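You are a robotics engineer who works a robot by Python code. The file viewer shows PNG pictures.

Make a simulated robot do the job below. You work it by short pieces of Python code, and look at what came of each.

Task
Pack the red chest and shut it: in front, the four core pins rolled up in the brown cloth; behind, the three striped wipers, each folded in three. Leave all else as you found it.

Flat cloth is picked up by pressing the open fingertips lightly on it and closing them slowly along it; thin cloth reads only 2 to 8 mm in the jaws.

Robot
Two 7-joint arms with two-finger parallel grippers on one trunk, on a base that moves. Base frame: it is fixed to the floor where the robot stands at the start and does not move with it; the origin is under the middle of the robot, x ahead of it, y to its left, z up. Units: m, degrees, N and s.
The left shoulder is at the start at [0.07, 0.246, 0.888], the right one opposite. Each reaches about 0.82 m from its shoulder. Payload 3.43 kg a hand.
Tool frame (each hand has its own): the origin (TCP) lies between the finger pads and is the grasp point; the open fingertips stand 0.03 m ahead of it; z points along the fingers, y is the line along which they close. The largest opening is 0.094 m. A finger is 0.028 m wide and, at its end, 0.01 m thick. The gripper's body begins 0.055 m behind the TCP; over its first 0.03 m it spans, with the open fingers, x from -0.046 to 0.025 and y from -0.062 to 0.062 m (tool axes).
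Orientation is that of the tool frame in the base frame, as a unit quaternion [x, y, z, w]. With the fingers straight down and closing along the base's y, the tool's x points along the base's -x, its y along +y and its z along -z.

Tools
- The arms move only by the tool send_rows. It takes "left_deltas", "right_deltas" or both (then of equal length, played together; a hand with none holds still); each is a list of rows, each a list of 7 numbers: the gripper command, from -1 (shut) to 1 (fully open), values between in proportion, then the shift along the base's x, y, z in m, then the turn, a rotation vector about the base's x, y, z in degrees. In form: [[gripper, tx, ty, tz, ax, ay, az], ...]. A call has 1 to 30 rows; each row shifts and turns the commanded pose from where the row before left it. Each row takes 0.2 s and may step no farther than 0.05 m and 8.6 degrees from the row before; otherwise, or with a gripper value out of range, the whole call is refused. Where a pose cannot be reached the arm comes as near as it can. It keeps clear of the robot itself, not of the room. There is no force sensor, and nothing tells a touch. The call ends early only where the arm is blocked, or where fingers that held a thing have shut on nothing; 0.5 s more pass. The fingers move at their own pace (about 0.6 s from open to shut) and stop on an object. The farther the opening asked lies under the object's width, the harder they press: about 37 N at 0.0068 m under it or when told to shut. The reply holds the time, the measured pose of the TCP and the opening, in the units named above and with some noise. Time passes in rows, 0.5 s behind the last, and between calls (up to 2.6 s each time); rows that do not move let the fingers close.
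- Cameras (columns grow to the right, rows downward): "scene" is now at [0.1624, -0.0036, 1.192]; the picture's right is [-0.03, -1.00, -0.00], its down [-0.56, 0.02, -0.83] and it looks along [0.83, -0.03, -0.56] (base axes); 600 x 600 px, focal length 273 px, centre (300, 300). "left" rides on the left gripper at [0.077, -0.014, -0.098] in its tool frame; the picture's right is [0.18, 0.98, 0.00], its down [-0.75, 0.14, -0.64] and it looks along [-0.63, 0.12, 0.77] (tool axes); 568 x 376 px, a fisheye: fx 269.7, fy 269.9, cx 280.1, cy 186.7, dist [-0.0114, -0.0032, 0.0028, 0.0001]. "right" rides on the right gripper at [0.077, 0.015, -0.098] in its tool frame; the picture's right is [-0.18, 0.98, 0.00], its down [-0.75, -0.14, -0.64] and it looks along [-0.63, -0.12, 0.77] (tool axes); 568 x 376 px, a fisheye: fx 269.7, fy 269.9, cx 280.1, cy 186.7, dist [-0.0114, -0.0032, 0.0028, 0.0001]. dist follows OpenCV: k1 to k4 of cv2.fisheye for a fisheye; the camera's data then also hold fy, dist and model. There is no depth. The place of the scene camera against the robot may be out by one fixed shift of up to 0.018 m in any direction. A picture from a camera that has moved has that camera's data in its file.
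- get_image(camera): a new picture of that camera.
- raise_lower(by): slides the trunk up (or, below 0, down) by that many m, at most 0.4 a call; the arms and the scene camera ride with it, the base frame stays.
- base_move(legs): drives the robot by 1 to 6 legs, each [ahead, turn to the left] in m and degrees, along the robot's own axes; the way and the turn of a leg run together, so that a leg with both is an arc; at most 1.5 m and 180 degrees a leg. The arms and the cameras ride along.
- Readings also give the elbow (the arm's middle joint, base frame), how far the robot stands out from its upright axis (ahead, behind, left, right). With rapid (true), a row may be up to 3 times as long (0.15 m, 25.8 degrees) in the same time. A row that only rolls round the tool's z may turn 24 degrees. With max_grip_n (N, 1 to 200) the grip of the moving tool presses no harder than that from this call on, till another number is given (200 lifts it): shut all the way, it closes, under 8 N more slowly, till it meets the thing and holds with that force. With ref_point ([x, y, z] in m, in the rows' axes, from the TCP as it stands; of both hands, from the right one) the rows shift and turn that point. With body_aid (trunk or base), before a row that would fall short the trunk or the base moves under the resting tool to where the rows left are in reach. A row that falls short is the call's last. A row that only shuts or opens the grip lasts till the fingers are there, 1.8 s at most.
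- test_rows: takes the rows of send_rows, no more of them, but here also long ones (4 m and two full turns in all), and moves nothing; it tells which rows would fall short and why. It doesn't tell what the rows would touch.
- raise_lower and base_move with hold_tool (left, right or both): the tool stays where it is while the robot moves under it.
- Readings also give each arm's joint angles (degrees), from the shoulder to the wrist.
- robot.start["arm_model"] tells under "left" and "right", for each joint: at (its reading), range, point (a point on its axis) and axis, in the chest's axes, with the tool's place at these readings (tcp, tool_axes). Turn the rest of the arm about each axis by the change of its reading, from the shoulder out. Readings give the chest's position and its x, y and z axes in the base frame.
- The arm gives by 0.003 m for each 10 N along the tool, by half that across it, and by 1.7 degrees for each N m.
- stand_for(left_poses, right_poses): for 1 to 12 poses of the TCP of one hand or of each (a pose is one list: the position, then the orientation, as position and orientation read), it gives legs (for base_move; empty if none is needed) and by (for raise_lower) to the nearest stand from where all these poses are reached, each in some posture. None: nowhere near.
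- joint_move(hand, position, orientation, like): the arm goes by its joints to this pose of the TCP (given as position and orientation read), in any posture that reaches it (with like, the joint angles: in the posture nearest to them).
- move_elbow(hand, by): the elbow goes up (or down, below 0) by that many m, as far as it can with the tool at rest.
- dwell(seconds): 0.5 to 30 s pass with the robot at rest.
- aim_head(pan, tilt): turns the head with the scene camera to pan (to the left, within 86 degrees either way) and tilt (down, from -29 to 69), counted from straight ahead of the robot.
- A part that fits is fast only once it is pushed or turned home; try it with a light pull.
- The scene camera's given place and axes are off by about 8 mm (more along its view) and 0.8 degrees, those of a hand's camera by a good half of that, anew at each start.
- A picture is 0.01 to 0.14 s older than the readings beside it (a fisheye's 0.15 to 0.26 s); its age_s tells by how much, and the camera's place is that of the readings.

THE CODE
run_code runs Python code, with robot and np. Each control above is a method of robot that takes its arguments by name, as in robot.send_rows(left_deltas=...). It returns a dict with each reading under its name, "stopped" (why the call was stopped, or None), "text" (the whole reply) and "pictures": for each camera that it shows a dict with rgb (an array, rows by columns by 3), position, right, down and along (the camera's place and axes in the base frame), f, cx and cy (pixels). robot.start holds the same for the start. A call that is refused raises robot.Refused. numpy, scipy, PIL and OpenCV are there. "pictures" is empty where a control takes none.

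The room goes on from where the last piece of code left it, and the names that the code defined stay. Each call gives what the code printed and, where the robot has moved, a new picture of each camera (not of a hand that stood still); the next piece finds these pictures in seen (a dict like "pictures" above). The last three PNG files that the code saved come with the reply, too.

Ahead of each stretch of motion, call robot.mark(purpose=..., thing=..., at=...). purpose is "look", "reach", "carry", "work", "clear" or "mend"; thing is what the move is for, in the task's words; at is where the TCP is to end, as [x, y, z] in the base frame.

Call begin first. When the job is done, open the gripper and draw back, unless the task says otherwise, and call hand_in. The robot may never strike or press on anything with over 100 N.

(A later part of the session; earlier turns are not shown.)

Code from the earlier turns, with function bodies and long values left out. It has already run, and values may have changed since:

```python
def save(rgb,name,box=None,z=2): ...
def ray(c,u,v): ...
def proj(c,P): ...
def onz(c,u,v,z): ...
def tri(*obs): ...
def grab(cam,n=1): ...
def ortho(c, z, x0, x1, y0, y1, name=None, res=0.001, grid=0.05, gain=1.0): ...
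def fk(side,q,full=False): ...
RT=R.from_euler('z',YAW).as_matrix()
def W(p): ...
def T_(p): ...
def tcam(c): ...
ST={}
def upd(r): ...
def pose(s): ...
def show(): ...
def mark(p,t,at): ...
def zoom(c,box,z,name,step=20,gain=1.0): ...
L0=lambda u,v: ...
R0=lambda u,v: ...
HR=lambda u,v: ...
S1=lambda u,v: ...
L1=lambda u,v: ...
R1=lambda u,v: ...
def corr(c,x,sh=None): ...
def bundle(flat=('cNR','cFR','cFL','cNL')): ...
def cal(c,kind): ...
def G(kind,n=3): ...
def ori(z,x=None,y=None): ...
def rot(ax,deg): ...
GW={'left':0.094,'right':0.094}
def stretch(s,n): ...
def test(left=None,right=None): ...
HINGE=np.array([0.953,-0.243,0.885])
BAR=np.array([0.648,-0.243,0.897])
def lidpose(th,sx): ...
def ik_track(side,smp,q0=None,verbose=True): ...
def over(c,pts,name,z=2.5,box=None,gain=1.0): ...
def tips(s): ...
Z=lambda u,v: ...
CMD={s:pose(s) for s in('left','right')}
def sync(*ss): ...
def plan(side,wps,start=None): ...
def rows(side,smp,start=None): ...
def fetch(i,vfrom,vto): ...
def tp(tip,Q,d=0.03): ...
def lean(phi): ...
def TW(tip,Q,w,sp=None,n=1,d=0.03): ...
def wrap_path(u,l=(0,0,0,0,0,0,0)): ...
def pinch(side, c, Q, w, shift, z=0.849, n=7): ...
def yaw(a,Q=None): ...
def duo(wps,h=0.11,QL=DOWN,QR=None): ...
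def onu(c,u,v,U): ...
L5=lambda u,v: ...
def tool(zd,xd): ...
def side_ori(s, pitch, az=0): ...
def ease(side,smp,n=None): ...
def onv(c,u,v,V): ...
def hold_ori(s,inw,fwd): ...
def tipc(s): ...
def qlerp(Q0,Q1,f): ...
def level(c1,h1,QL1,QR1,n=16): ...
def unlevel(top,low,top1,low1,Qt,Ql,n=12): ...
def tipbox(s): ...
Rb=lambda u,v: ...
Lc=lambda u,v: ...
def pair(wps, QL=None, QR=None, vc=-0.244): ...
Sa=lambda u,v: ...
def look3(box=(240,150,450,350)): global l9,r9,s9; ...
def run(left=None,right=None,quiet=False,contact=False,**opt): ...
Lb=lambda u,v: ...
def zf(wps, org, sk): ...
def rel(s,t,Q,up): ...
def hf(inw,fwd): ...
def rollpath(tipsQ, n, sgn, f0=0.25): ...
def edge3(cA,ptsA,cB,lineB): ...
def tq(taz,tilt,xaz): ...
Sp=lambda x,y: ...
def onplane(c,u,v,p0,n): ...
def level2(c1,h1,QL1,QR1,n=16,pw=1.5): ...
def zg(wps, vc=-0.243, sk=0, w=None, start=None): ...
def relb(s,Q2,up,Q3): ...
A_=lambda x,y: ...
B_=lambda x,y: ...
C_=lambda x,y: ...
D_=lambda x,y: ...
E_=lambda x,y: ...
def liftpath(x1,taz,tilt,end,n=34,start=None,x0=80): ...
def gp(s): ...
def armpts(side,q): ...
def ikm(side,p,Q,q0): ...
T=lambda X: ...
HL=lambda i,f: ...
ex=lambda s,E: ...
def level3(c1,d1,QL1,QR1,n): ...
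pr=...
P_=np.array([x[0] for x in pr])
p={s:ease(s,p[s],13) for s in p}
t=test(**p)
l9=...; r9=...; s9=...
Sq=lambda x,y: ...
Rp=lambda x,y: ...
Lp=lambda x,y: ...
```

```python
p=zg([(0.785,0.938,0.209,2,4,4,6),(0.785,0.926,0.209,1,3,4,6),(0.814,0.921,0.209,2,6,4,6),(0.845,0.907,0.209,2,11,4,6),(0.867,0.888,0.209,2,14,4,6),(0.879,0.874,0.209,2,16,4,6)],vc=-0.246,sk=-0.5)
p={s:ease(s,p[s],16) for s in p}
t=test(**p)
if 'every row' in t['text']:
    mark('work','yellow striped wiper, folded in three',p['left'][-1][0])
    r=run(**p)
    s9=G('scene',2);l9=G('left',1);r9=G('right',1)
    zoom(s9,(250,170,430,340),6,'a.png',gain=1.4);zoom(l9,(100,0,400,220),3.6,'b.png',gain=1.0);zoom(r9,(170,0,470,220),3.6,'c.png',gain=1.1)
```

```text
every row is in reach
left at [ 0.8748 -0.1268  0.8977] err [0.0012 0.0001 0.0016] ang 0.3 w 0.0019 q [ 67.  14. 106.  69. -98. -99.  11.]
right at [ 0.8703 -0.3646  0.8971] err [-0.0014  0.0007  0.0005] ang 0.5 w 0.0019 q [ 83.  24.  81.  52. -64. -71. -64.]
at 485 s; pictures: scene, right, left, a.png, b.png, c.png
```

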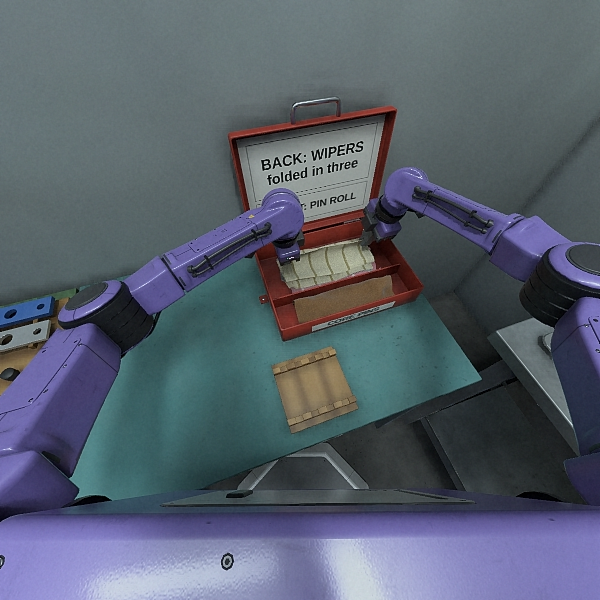

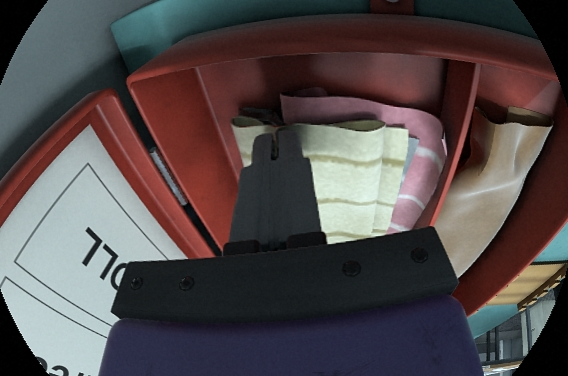

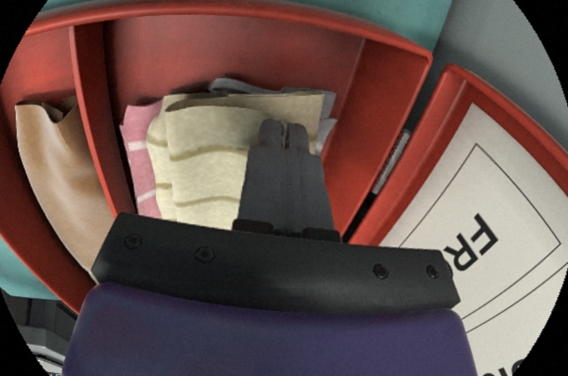

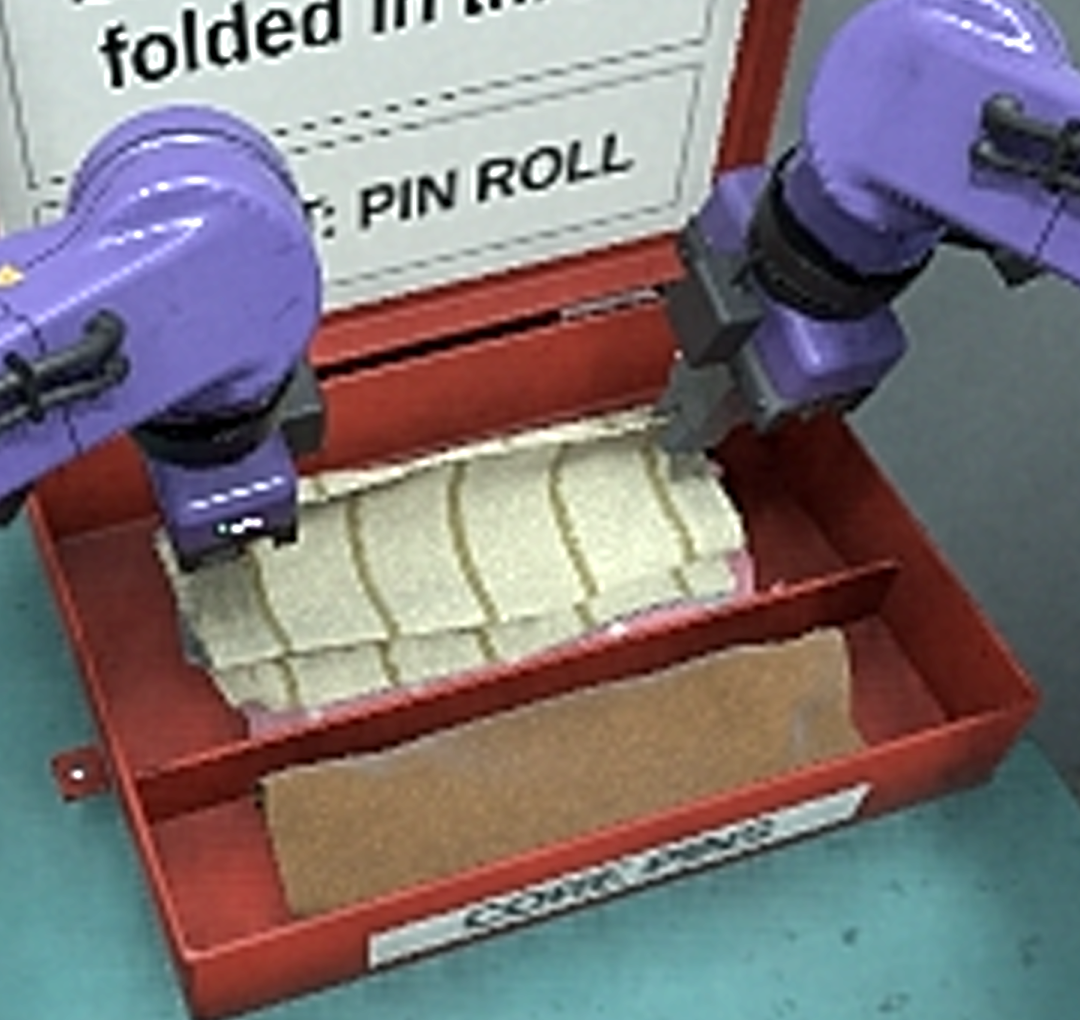

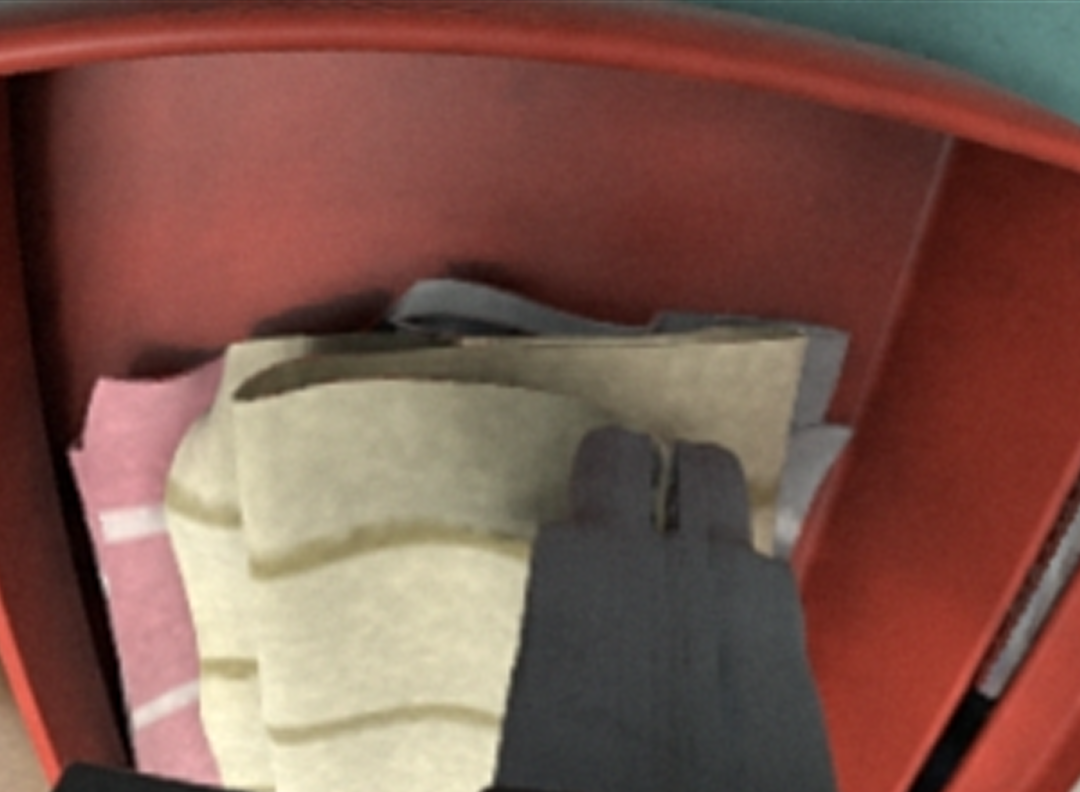

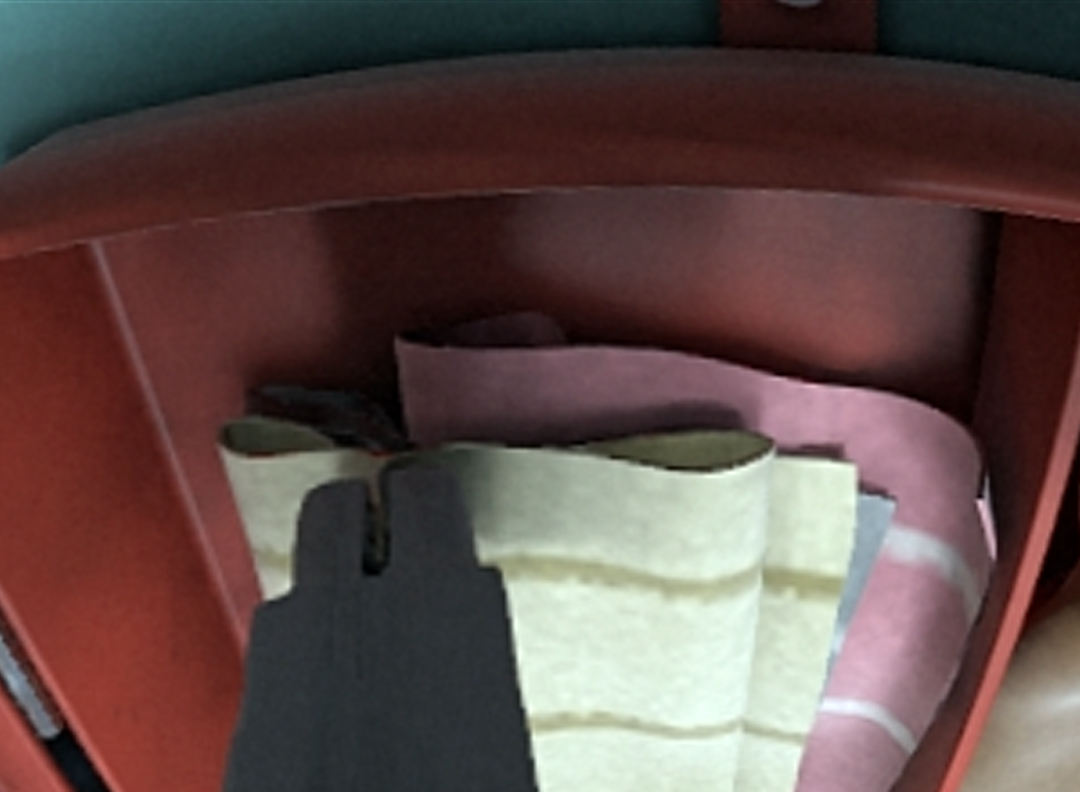

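```python
show()
print(CMD, GW)
```

```text
left [ 0.8748 -0.1268  0.8977] z [ 0.27 -0.07 -0.96] y [0.96 0.   0.27] w 0.0019 q [67.2, 13.9, 106.4, 69.1, -97.6, -98.9, 10.6]
right [ 0.8703 -0.3646  0.8971] z [ 0.28  0.1  -0.96] y [-0.96 -0.01 -0.28] w 0.0019 q [83.4, 24.5, 81.2, 51.6, -64.1, -71.0, -63.9]
t 485.1 stopped None base [0.262, 0.0565, -11.1] chest [0.2705 0.0232 1.1873]
{'left': (array([ 0.8736, -0.127 ,  0.8961]), array([[ 0.0192,  0.9613,  0.275 ],
       [ 0.9976,  0.    , -0.0698],
       [-0.0671,  0.2756, -0.9589]])), 'right': (array([ 0.8716, -0.3654,  0.8966]), array([[ 0.0288, -0.9613,  0.2741],
       [-0.9945,  0.    ,  0.1045],
       [-0.1005, -0.2756, -0.956 ]]))} {'left': 0.0, 'right': 0.0}
at 485 s; pictures: none, as the robot has not moved
```

```python
look3()
L=relb('left',HL(4,22),[0.78,-0.02,1.0],HL(4,10))
Rr=relb('right',hold_ori('right',6,22),[0.80,-0.35,1.0],hold_ori('right',6,10))
print(len(L),len(Rr))
t=test(left=L,right=Rr)
for th in [95,80,60,40,20,0]:
    p,Q=lidpose(th,-1);print(th,p.round(3),Q[:,2].round(2),Q[:,1].round(2),Q[:,0].round(2))
```

```text
14 12
every row is in reach
95 [ 0.975 -0.243  1.191] [ 0.99  0.   -0.17] [-0.17 -0.   -0.99] [ 0. -1.  0.]
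80 [ 0.896 -0.243  1.193] [ 0.95  0.   -0.31] [-0.31 -0.   -0.95] [ 0. -1.  0.]
60 [ 0.796 -0.243  1.163] [ 0.87  0.   -0.48] [-0.48 -0.   -0.87] [ 0. -1.  0.]
40 [ 0.714 -0.243  1.101] [ 0.77  0.   -0.64] [-0.64 -0.   -0.77] [ 0. -1.  0.]
20 [ 0.66  -0.243  1.014] [ 0.63  0.   -0.78] [-0.78 -0.   -0.63] [ 0. -1.  0.]
0 [ 0.64  -0.243  0.912] [ 0.47  0.   -0.88] [-0.88 -0.   -0.47] [ 0. -1.  0.]
at 485 s; pictures: scene, a.png, b.png, c.png
```

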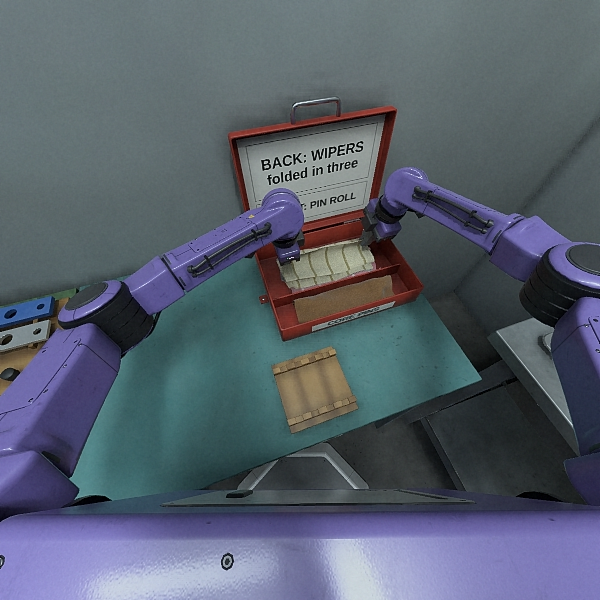

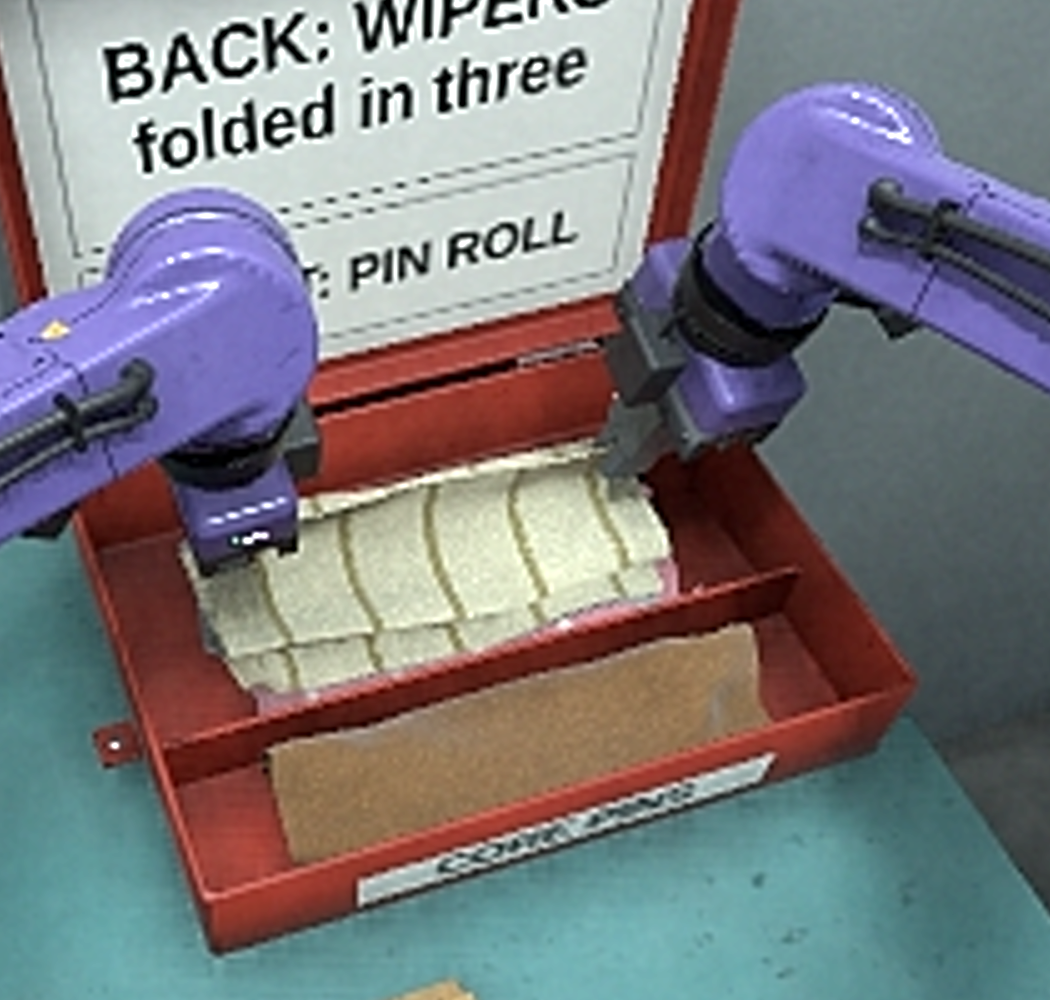

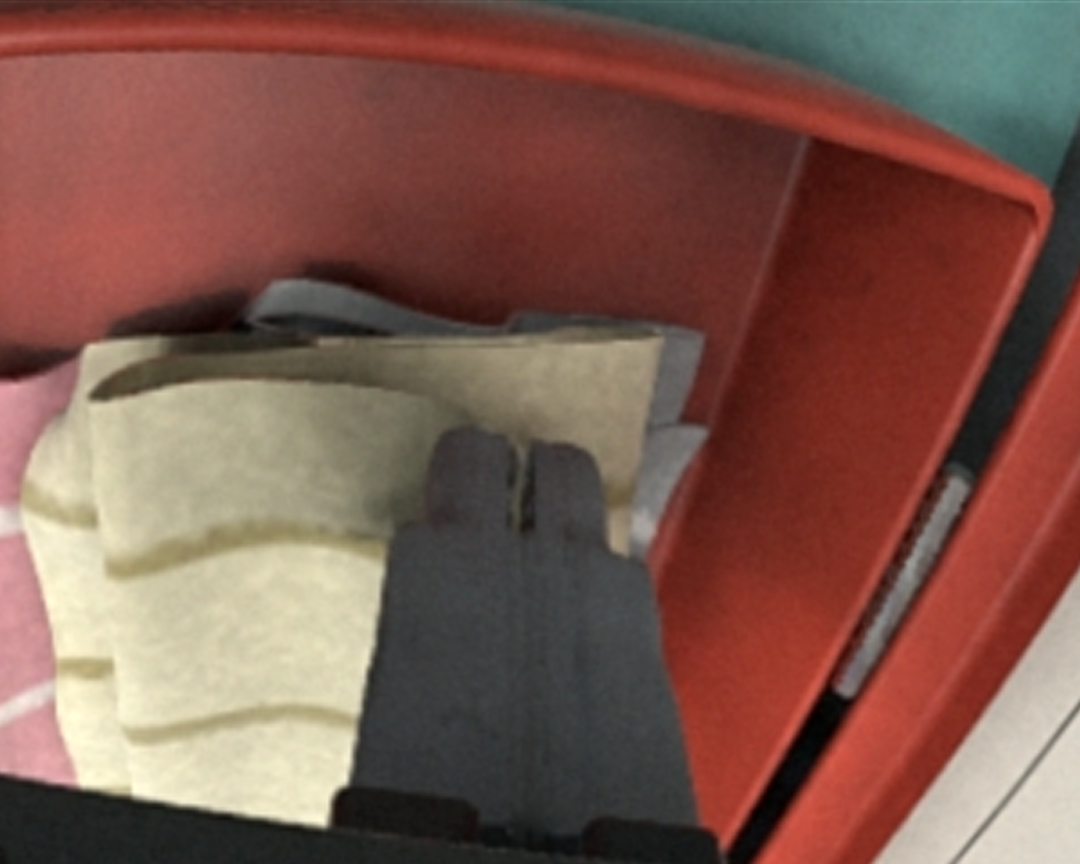

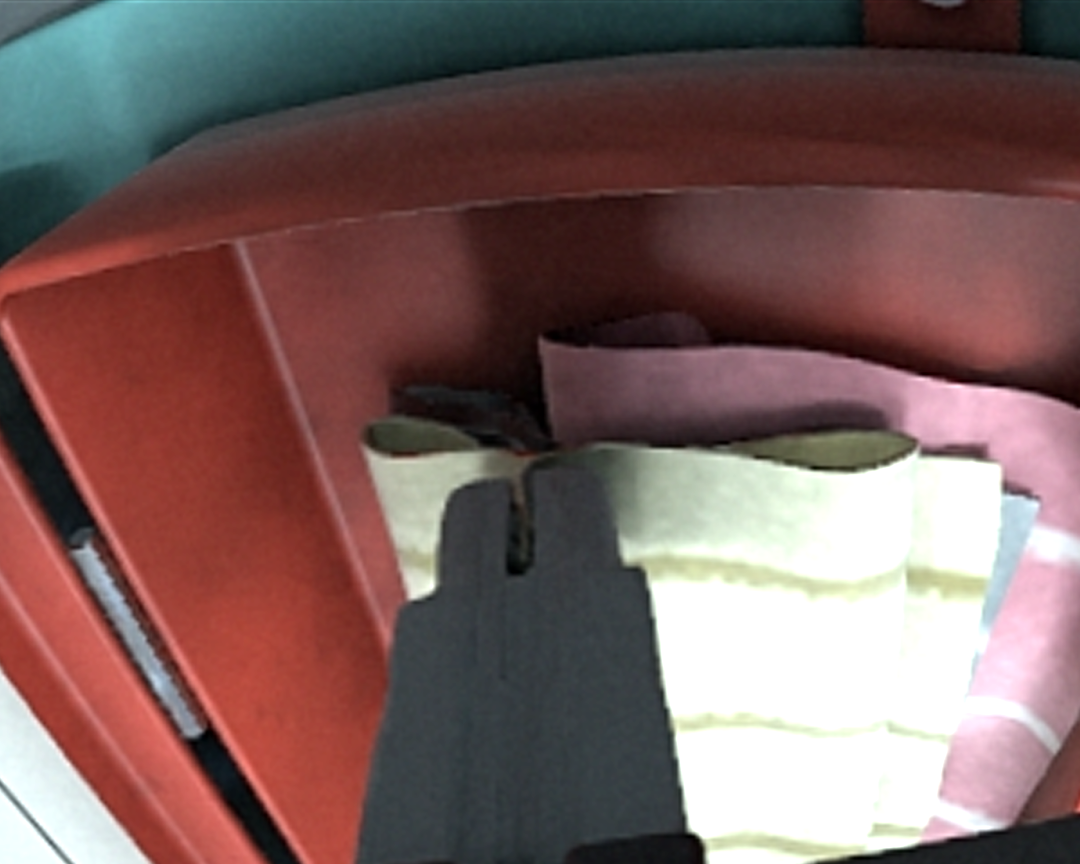

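```python
L=relb('left',HL(4,22),[0.82,-0.09,0.99],HL(4,14))
Rr=relb('right',hold_ori('right',6,22),[0.82,-0.35,0.99],hold_ori('right',6,14))
t=test(left=L,right=Rr)
assert 'every row' in t['text']
mark('clear','yellow striped wiper',Rr[-1][0])
r=run(left=L,right=Rr)
look3()
```

```text
every row is in reach
left at [ 0.8132 -0.0875  1.021 ] err [0.0005 0.0004 0.002 ] ang 0.2 w 0.0207 q [  77.   26.  109.   94.  -74. -120.   31.]
right at [ 0.8116 -0.3526  1.0194] err [-0.0012  0.0005  0.0005] ang 0.4 w 0.0207 q [ 97.  39.  82.  77. -58. -86. -46.]
at 494 s; pictures: scene, right, left, a.png, b.png, c.png
```

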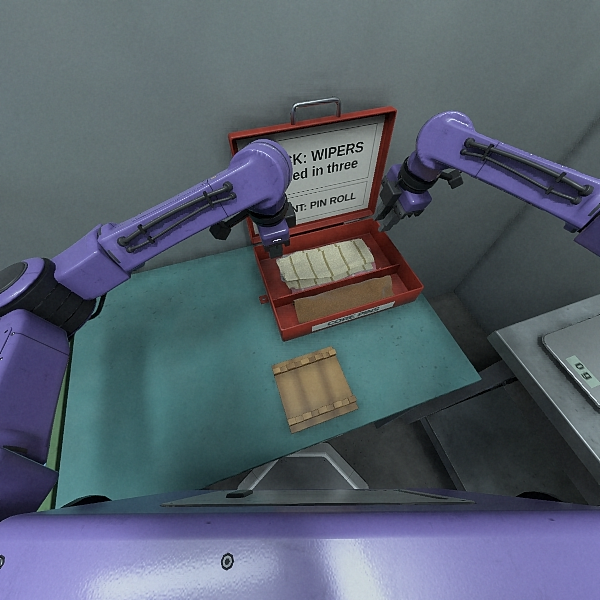

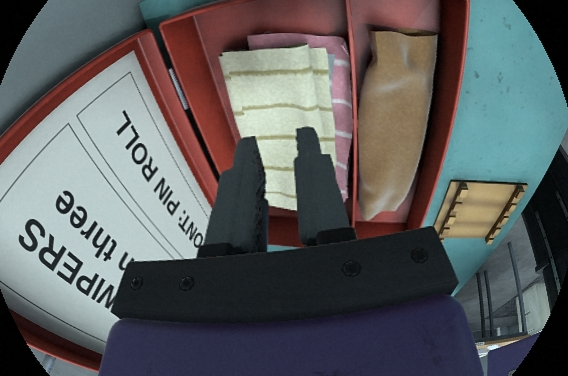

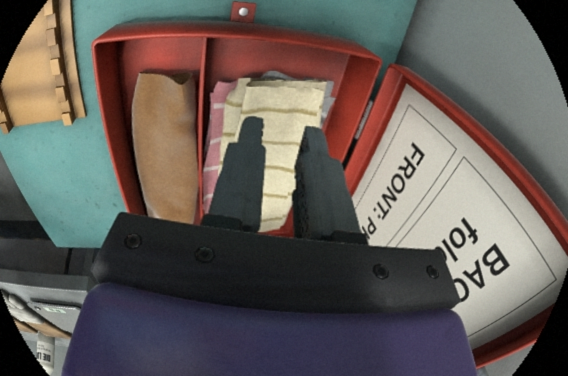

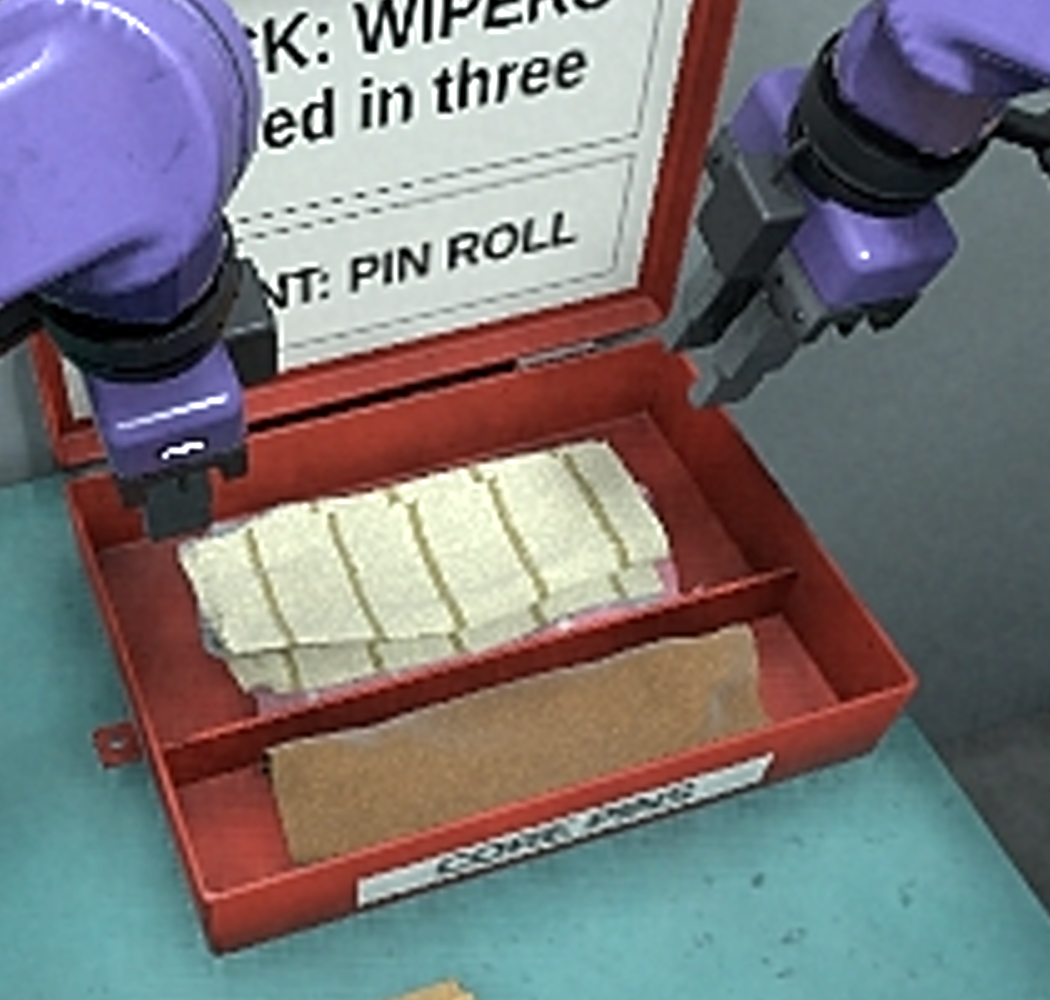

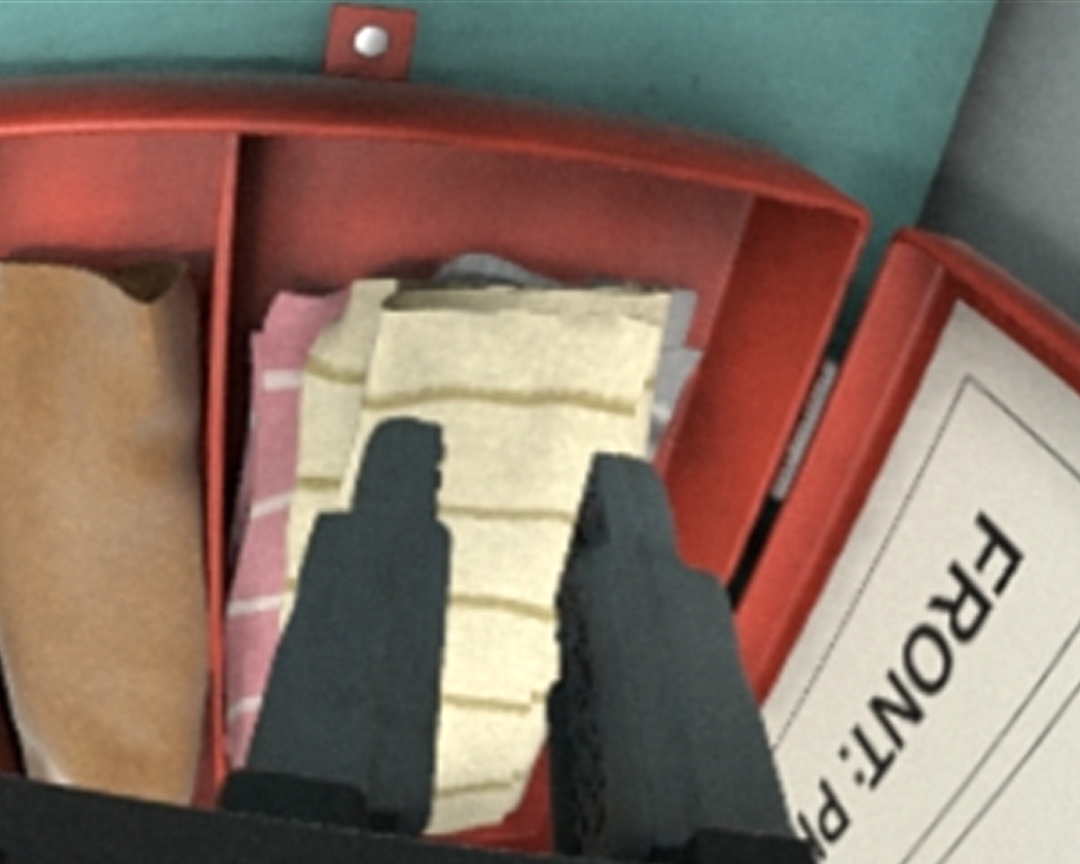

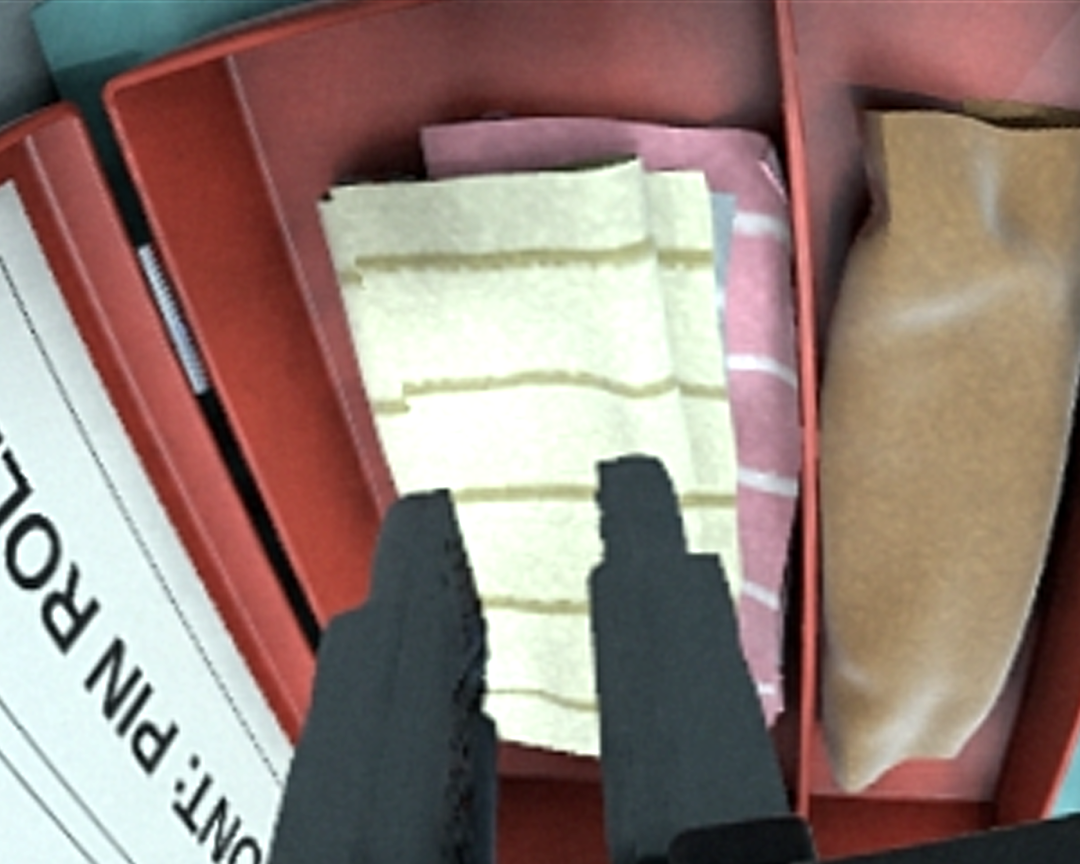

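```python
s9=G('scene',3)
pts=[HINGE+rot('v',th)@(BAR-HINGE) for th in (90,93,95,97,100)]
for p in pts: print(p.round(3),proj(s9,p))
over(s9,pts,'a.png',8,(270,70,370,140),1.3)
zoom(s9,(270,70,370,140),8,'b.png',gain=1.3)
```

```text
[ 0.965 -0.243  1.19 ] [320.784  105.7354]
[ 0.981 -0.243  1.189] [317.8077 102.7487]
[ 0.992 -0.243  1.188] [315.8738 101.0909]
[ 1.002 -0.243  1.186] [313.985   99.6947]
[ 1.018 -0.243  1.183] [311.2436  98.0782]
at 494 s; pictures: a.png, b.png
```

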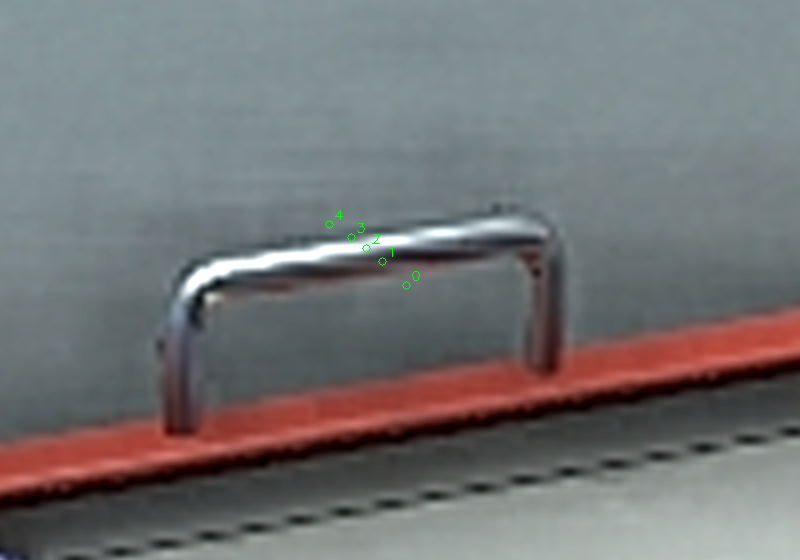

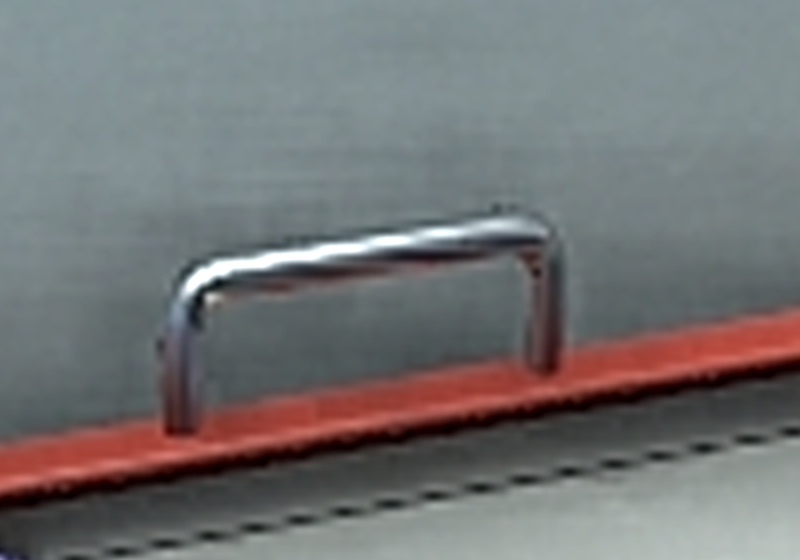

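```python
p95,Q95=lidpose(95,-1)
pre=p95-Q95[:,2]*0.055
Rr=plan('right',[((0.84,-0.29,1.13),qlerp(CMD['right'][1],Q95,0.6),0.024,0.035,1),(pre,Q95,0.026,0.03,1)])
Rr=ease('right',Rr,14)
L=ease('left',plan('left',[((0.76,0.10,1.03),HL(8,10),0.094,0.03,1)]),14)
t=test(left=L,right=Rr)
arc=[(*lidpose(th,-1),0.0) for th in np.linspace(95,0,20)]
full=Rr+arc
t=test(right=full)
C=T_(ST['chest position']);Rc=RT.T@np.array(ST['chest axes']).T
o=ik_track('right',full)
for (q,e),f in list(zip(o,full))[::3]: print(f[0].round(3),q,e,armpts('right',q))
```

```text
every row is in reach
every row is in reach
(array([ 97.,  39.,  82.,  78., -59., -85., -46.]), 0.0)
(array([100.,  45.,  84.,  94., -81., -68., -37.]), 0.0)
(array([  99.,   43.,   88.,  101., -115.,  -56.,  -18.]), 0.0)
(array([  93.,   34.,   93.,   93., -143.,  -51.,   -5.]), 0.0)
(array([  96.,   32.,   91.,   90., -134.,  -52.,   -9.]), 0.0)
(array([ 101.,   45.,   90.,  113., -117.,  -66.,   -7.]), 0.0)
(array([ 101.,   55.,   87.,  129., -107.,  -75.,   -3.]), 0.0)
(array([  97.,   61.,   81.,  137., -106.,  -78.,    0.]), 0.0)
(array([  88.,   59.,   74.,  135., -111.,  -76.,   -0.]), 0.0)
(array([  86.,   57.,   72.,  132., -111.,  -75.,   -1.]), 0.0)
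[ 0.813 -0.352  1.022] [ 97.  39.  82.  78. -59. -85. -46.] 0.0 [array([ 0.44 , -0.459,  1.214]), array([ 0.763, -0.371,  1.203])]
[ 0.823 -0.329  1.062] [ 99.  44.  84.  90. -73. -73. -40.] 0.0 [array([ 0.418, -0.474,  1.221]), array([ 0.729, -0.346,  1.226])]
[ 0.837 -0.296  1.119] [100.  47.  86. 101. -98. -61. -27.] 0.0 [array([ 0.405, -0.482,  1.224]), array([ 0.693, -0.311,  1.239])]
[ 0.881 -0.266  1.166] [  97.   41.   89.   99. -124.  -54.  -13.] 0.0 [array([ 0.431, -0.465,  1.217]), array([ 0.707, -0.274,  1.235])]
[ 0.918 -0.244  1.198] [  93.   34.   93.   93. -143.  -51.   -5.] 0.0 [array([ 0.46 , -0.443,  1.203]), array([ 0.731, -0.247,  1.231])]
[ 0.948 -0.243  1.194] [  95.   28.   91.   84. -140.  -47.   -9.] 0.0 [array([ 0.48 , -0.42 ,  1.212]), array([ 0.761, -0.239,  1.236])]
[ 0.87  -0.243  1.189] [  99.   39.   90.  103. -125.  -60.   -8.] 0.0 [array([ 0.438, -0.459,  1.226]), array([ 0.691, -0.239,  1.253])]
[ 0.796 -0.243  1.163] [ 101.   48.   89.  117. -113.  -69.   -6.] 0.0 [array([ 0.4  , -0.484,  1.229]), array([ 0.632, -0.243,  1.252])]
[ 0.732 -0.243  1.119] [ 101.   55.   87.  129. -107.  -75.   -3.] 0.0 [array([ 0.368, -0.5  ,  1.223]), array([ 0.581, -0.24 ,  1.232])]
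[ 0.683 -0.243  1.06 ] [  99.   60.   83.  136. -105.  -78.   -0.] 0.0 [array([ 0.346, -0.509,  1.211]), array([ 0.551, -0.244,  1.198])]
[ 0.651 -0.243  0.989] [  93.   61.   78.  138. -108.  -78.    0.] 0.0 [array([ 0.342, -0.511,  1.191]), array([ 0.538, -0.243,  1.145])]
[ 0.64  -0.243  0.912] [  86.   57.   72.  132. -111.  -75.   -1.] 0.0 [array([ 0.359, -0.505,  1.166]), array([ 0.549, -0.243,  1.076])]
at 494 s; pictures: scene
```

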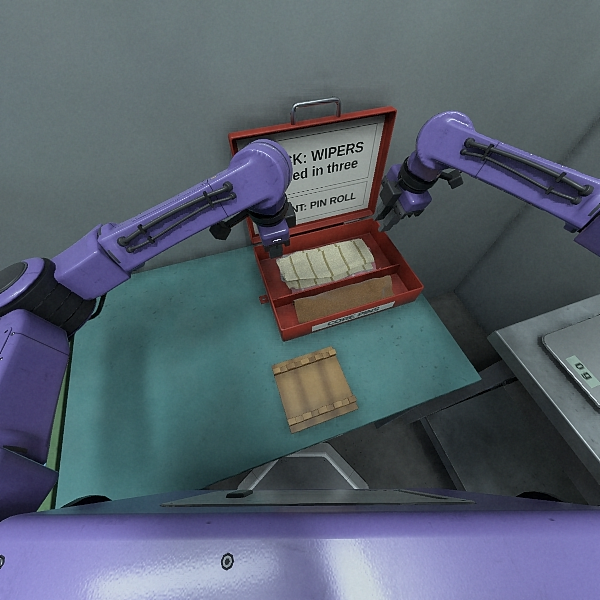

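```python
mark('reach','handle of the red chest\'s lid',p95)
r=run(left=L,right=Rr)
s9=G('scene',2);r9=G('right',2)
b95=HINGE+rot('v',95)@(BAR-HINGE)
pts=[b95,b95+[0,0.04,0],b95+[0,-0.04,0],tipc('right')]
over(r9,pts,'a.png',3.6,(130,0,430,240),1.2)
over(s9,pts,'b.png',6,(250,50,420,170),1.3)
```

```text
left at [0.7607 0.0997 1.0313] err [ 0.0007 -0.0003  0.0013] ang 0.5 w 0.0928 q [  67.   67.  120.  127.  -63. -113.   22.]
right at [ 0.9202 -0.2428  1.2003] err [-0.0004  0.0002  0.0003] ang 0.4 w 0.0269 q [  96.   33.   90.   93. -144.  -50.   -2.]
at 497 s; pictures: scene, right, left, a.png, b.png
```

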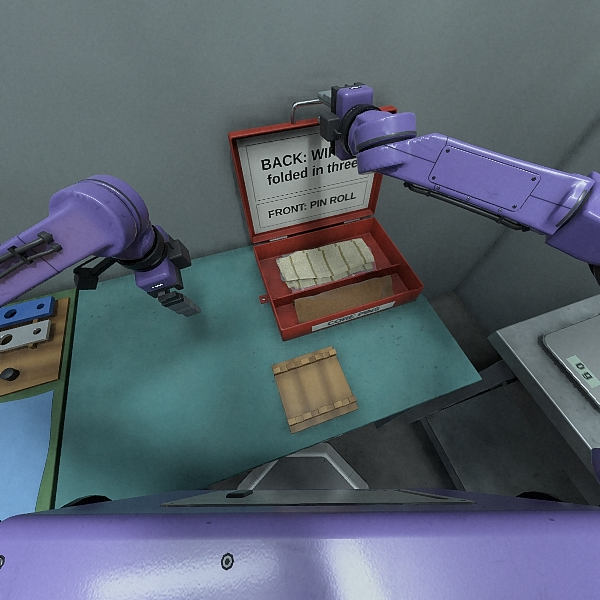

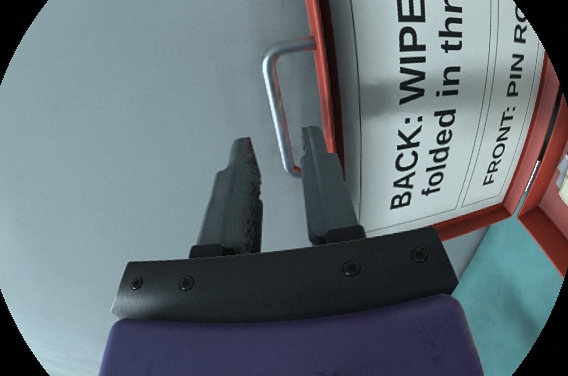

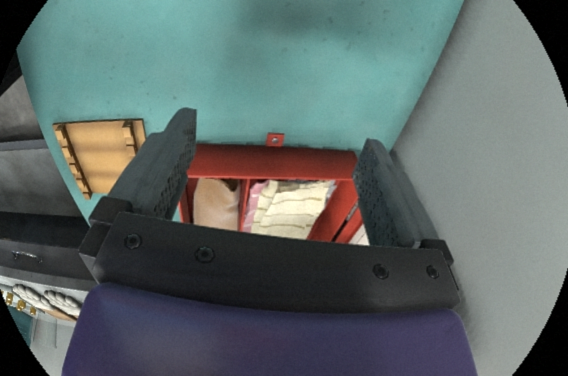

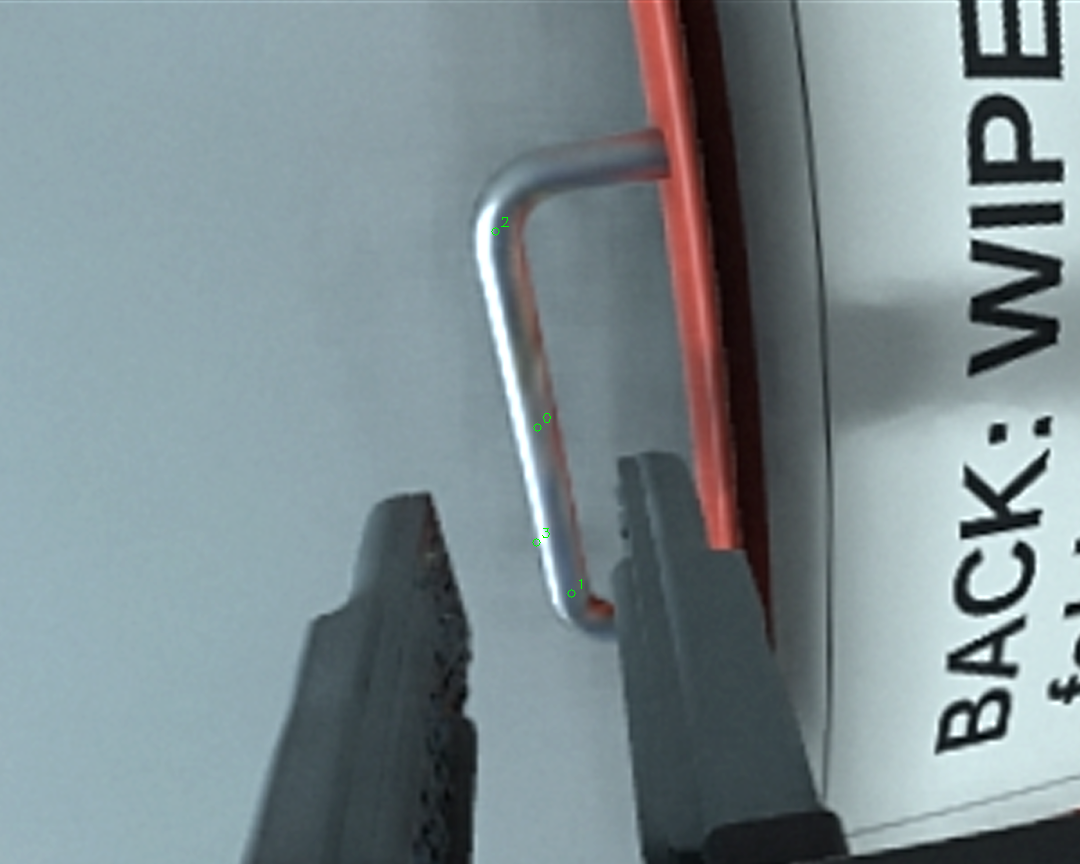

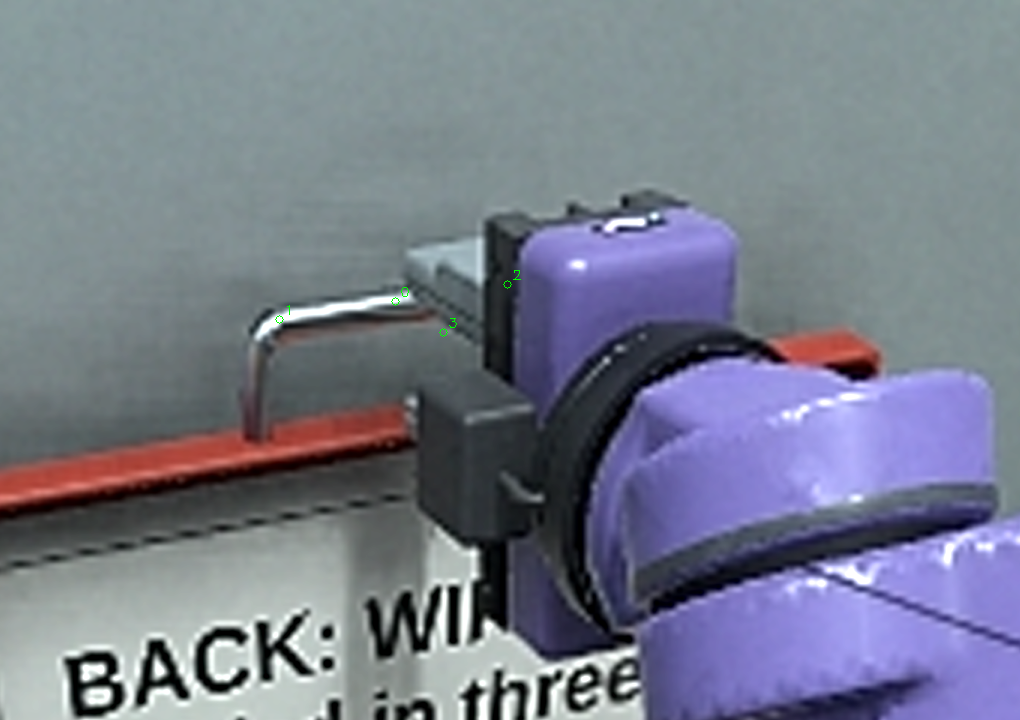

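```python
Rr=plan('right',[(p95-Q95[:,2]*0.015,Q95,0.023,0.02,2),(p95,Q95,0.022,0.008,2),(p95,Q95,0.0,None,1)])
t=test(right=Rr);assert 'every row' in t['text']
r=run(right=Rr,max_grip_n=15)
r9=G('right',1);zoom(r9,(130,0,430,240),3.6,'a.png',gain=1.2)
```

```text
every row is in reach
right at [ 0.9743 -0.2425  1.1905] err [-0.0005  0.0005 -0.0002] ang 0.3 w 0.01 q [  95.   24.   89.   76. -146.  -42.   -6.]
at 499 s; pictures: scene, right, a.png
```

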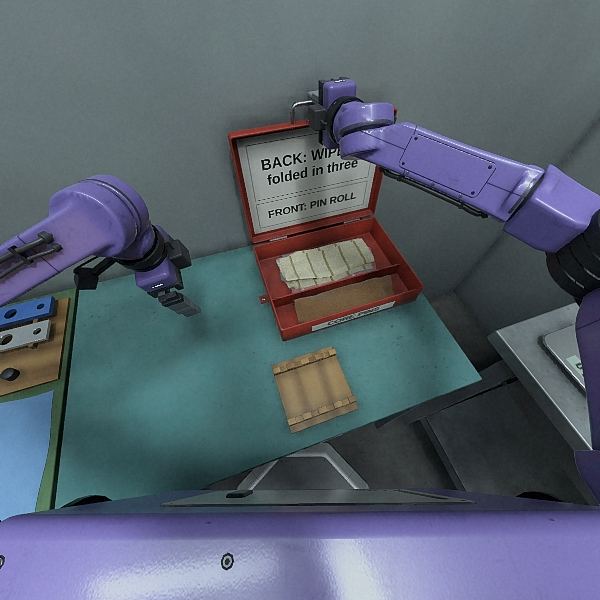

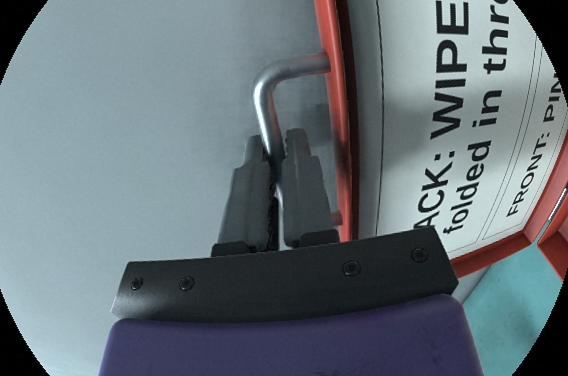

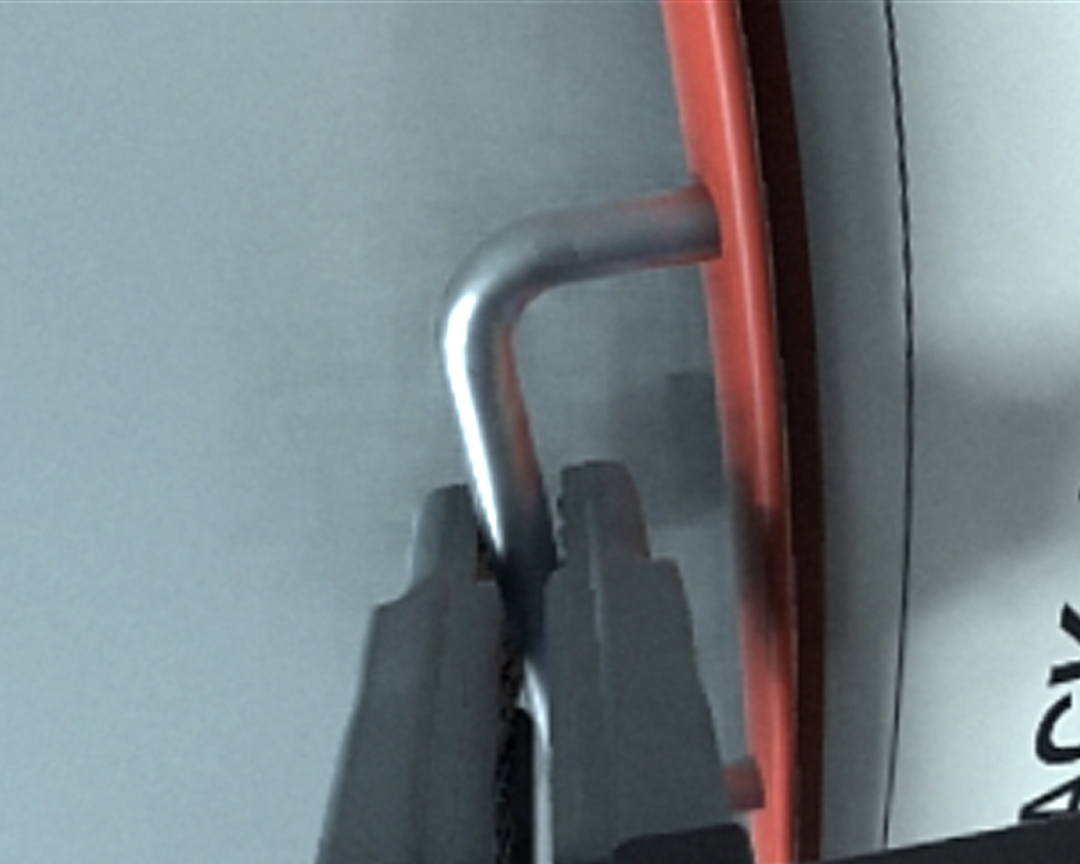

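```python
n=28;k=np.arange(n)+0.5;v=np.minimum(1,np.minimum(k/4,(n-k)/9));ths=95*(1-np.cumsum(v)/v.sum())
arc=[(*lidpose(th,-1),0.0) for th in ths]
t=test(right=arc);assert 'every row' in t['text']
mark('work','lid of the red chest',arc[-1][0])
r=run(right=arc,max_grip_n=15)
s9=G('scene',2);l9=G('left',2);r9=G('right',2)
zoom(s9,(240,180,450,380),5,'a.png',gain=1.4);zoom(l9,(160,90,400,260),4.5,'b.png',gain=1.2);zoom(r9,(130,0,430,240),3.6,'c.png',gain=1.2)
```

```text
every row is in reach
right at [ 0.6398 -0.2428  0.914 ] err [-0.0002  0.0002  0.002 ] ang 0.8 w 0.0099 q [  89.   57.   70.  132. -112.  -74.   -0.]
at 505 s; pictures: scene, right, a.png, b.png, c.png
```

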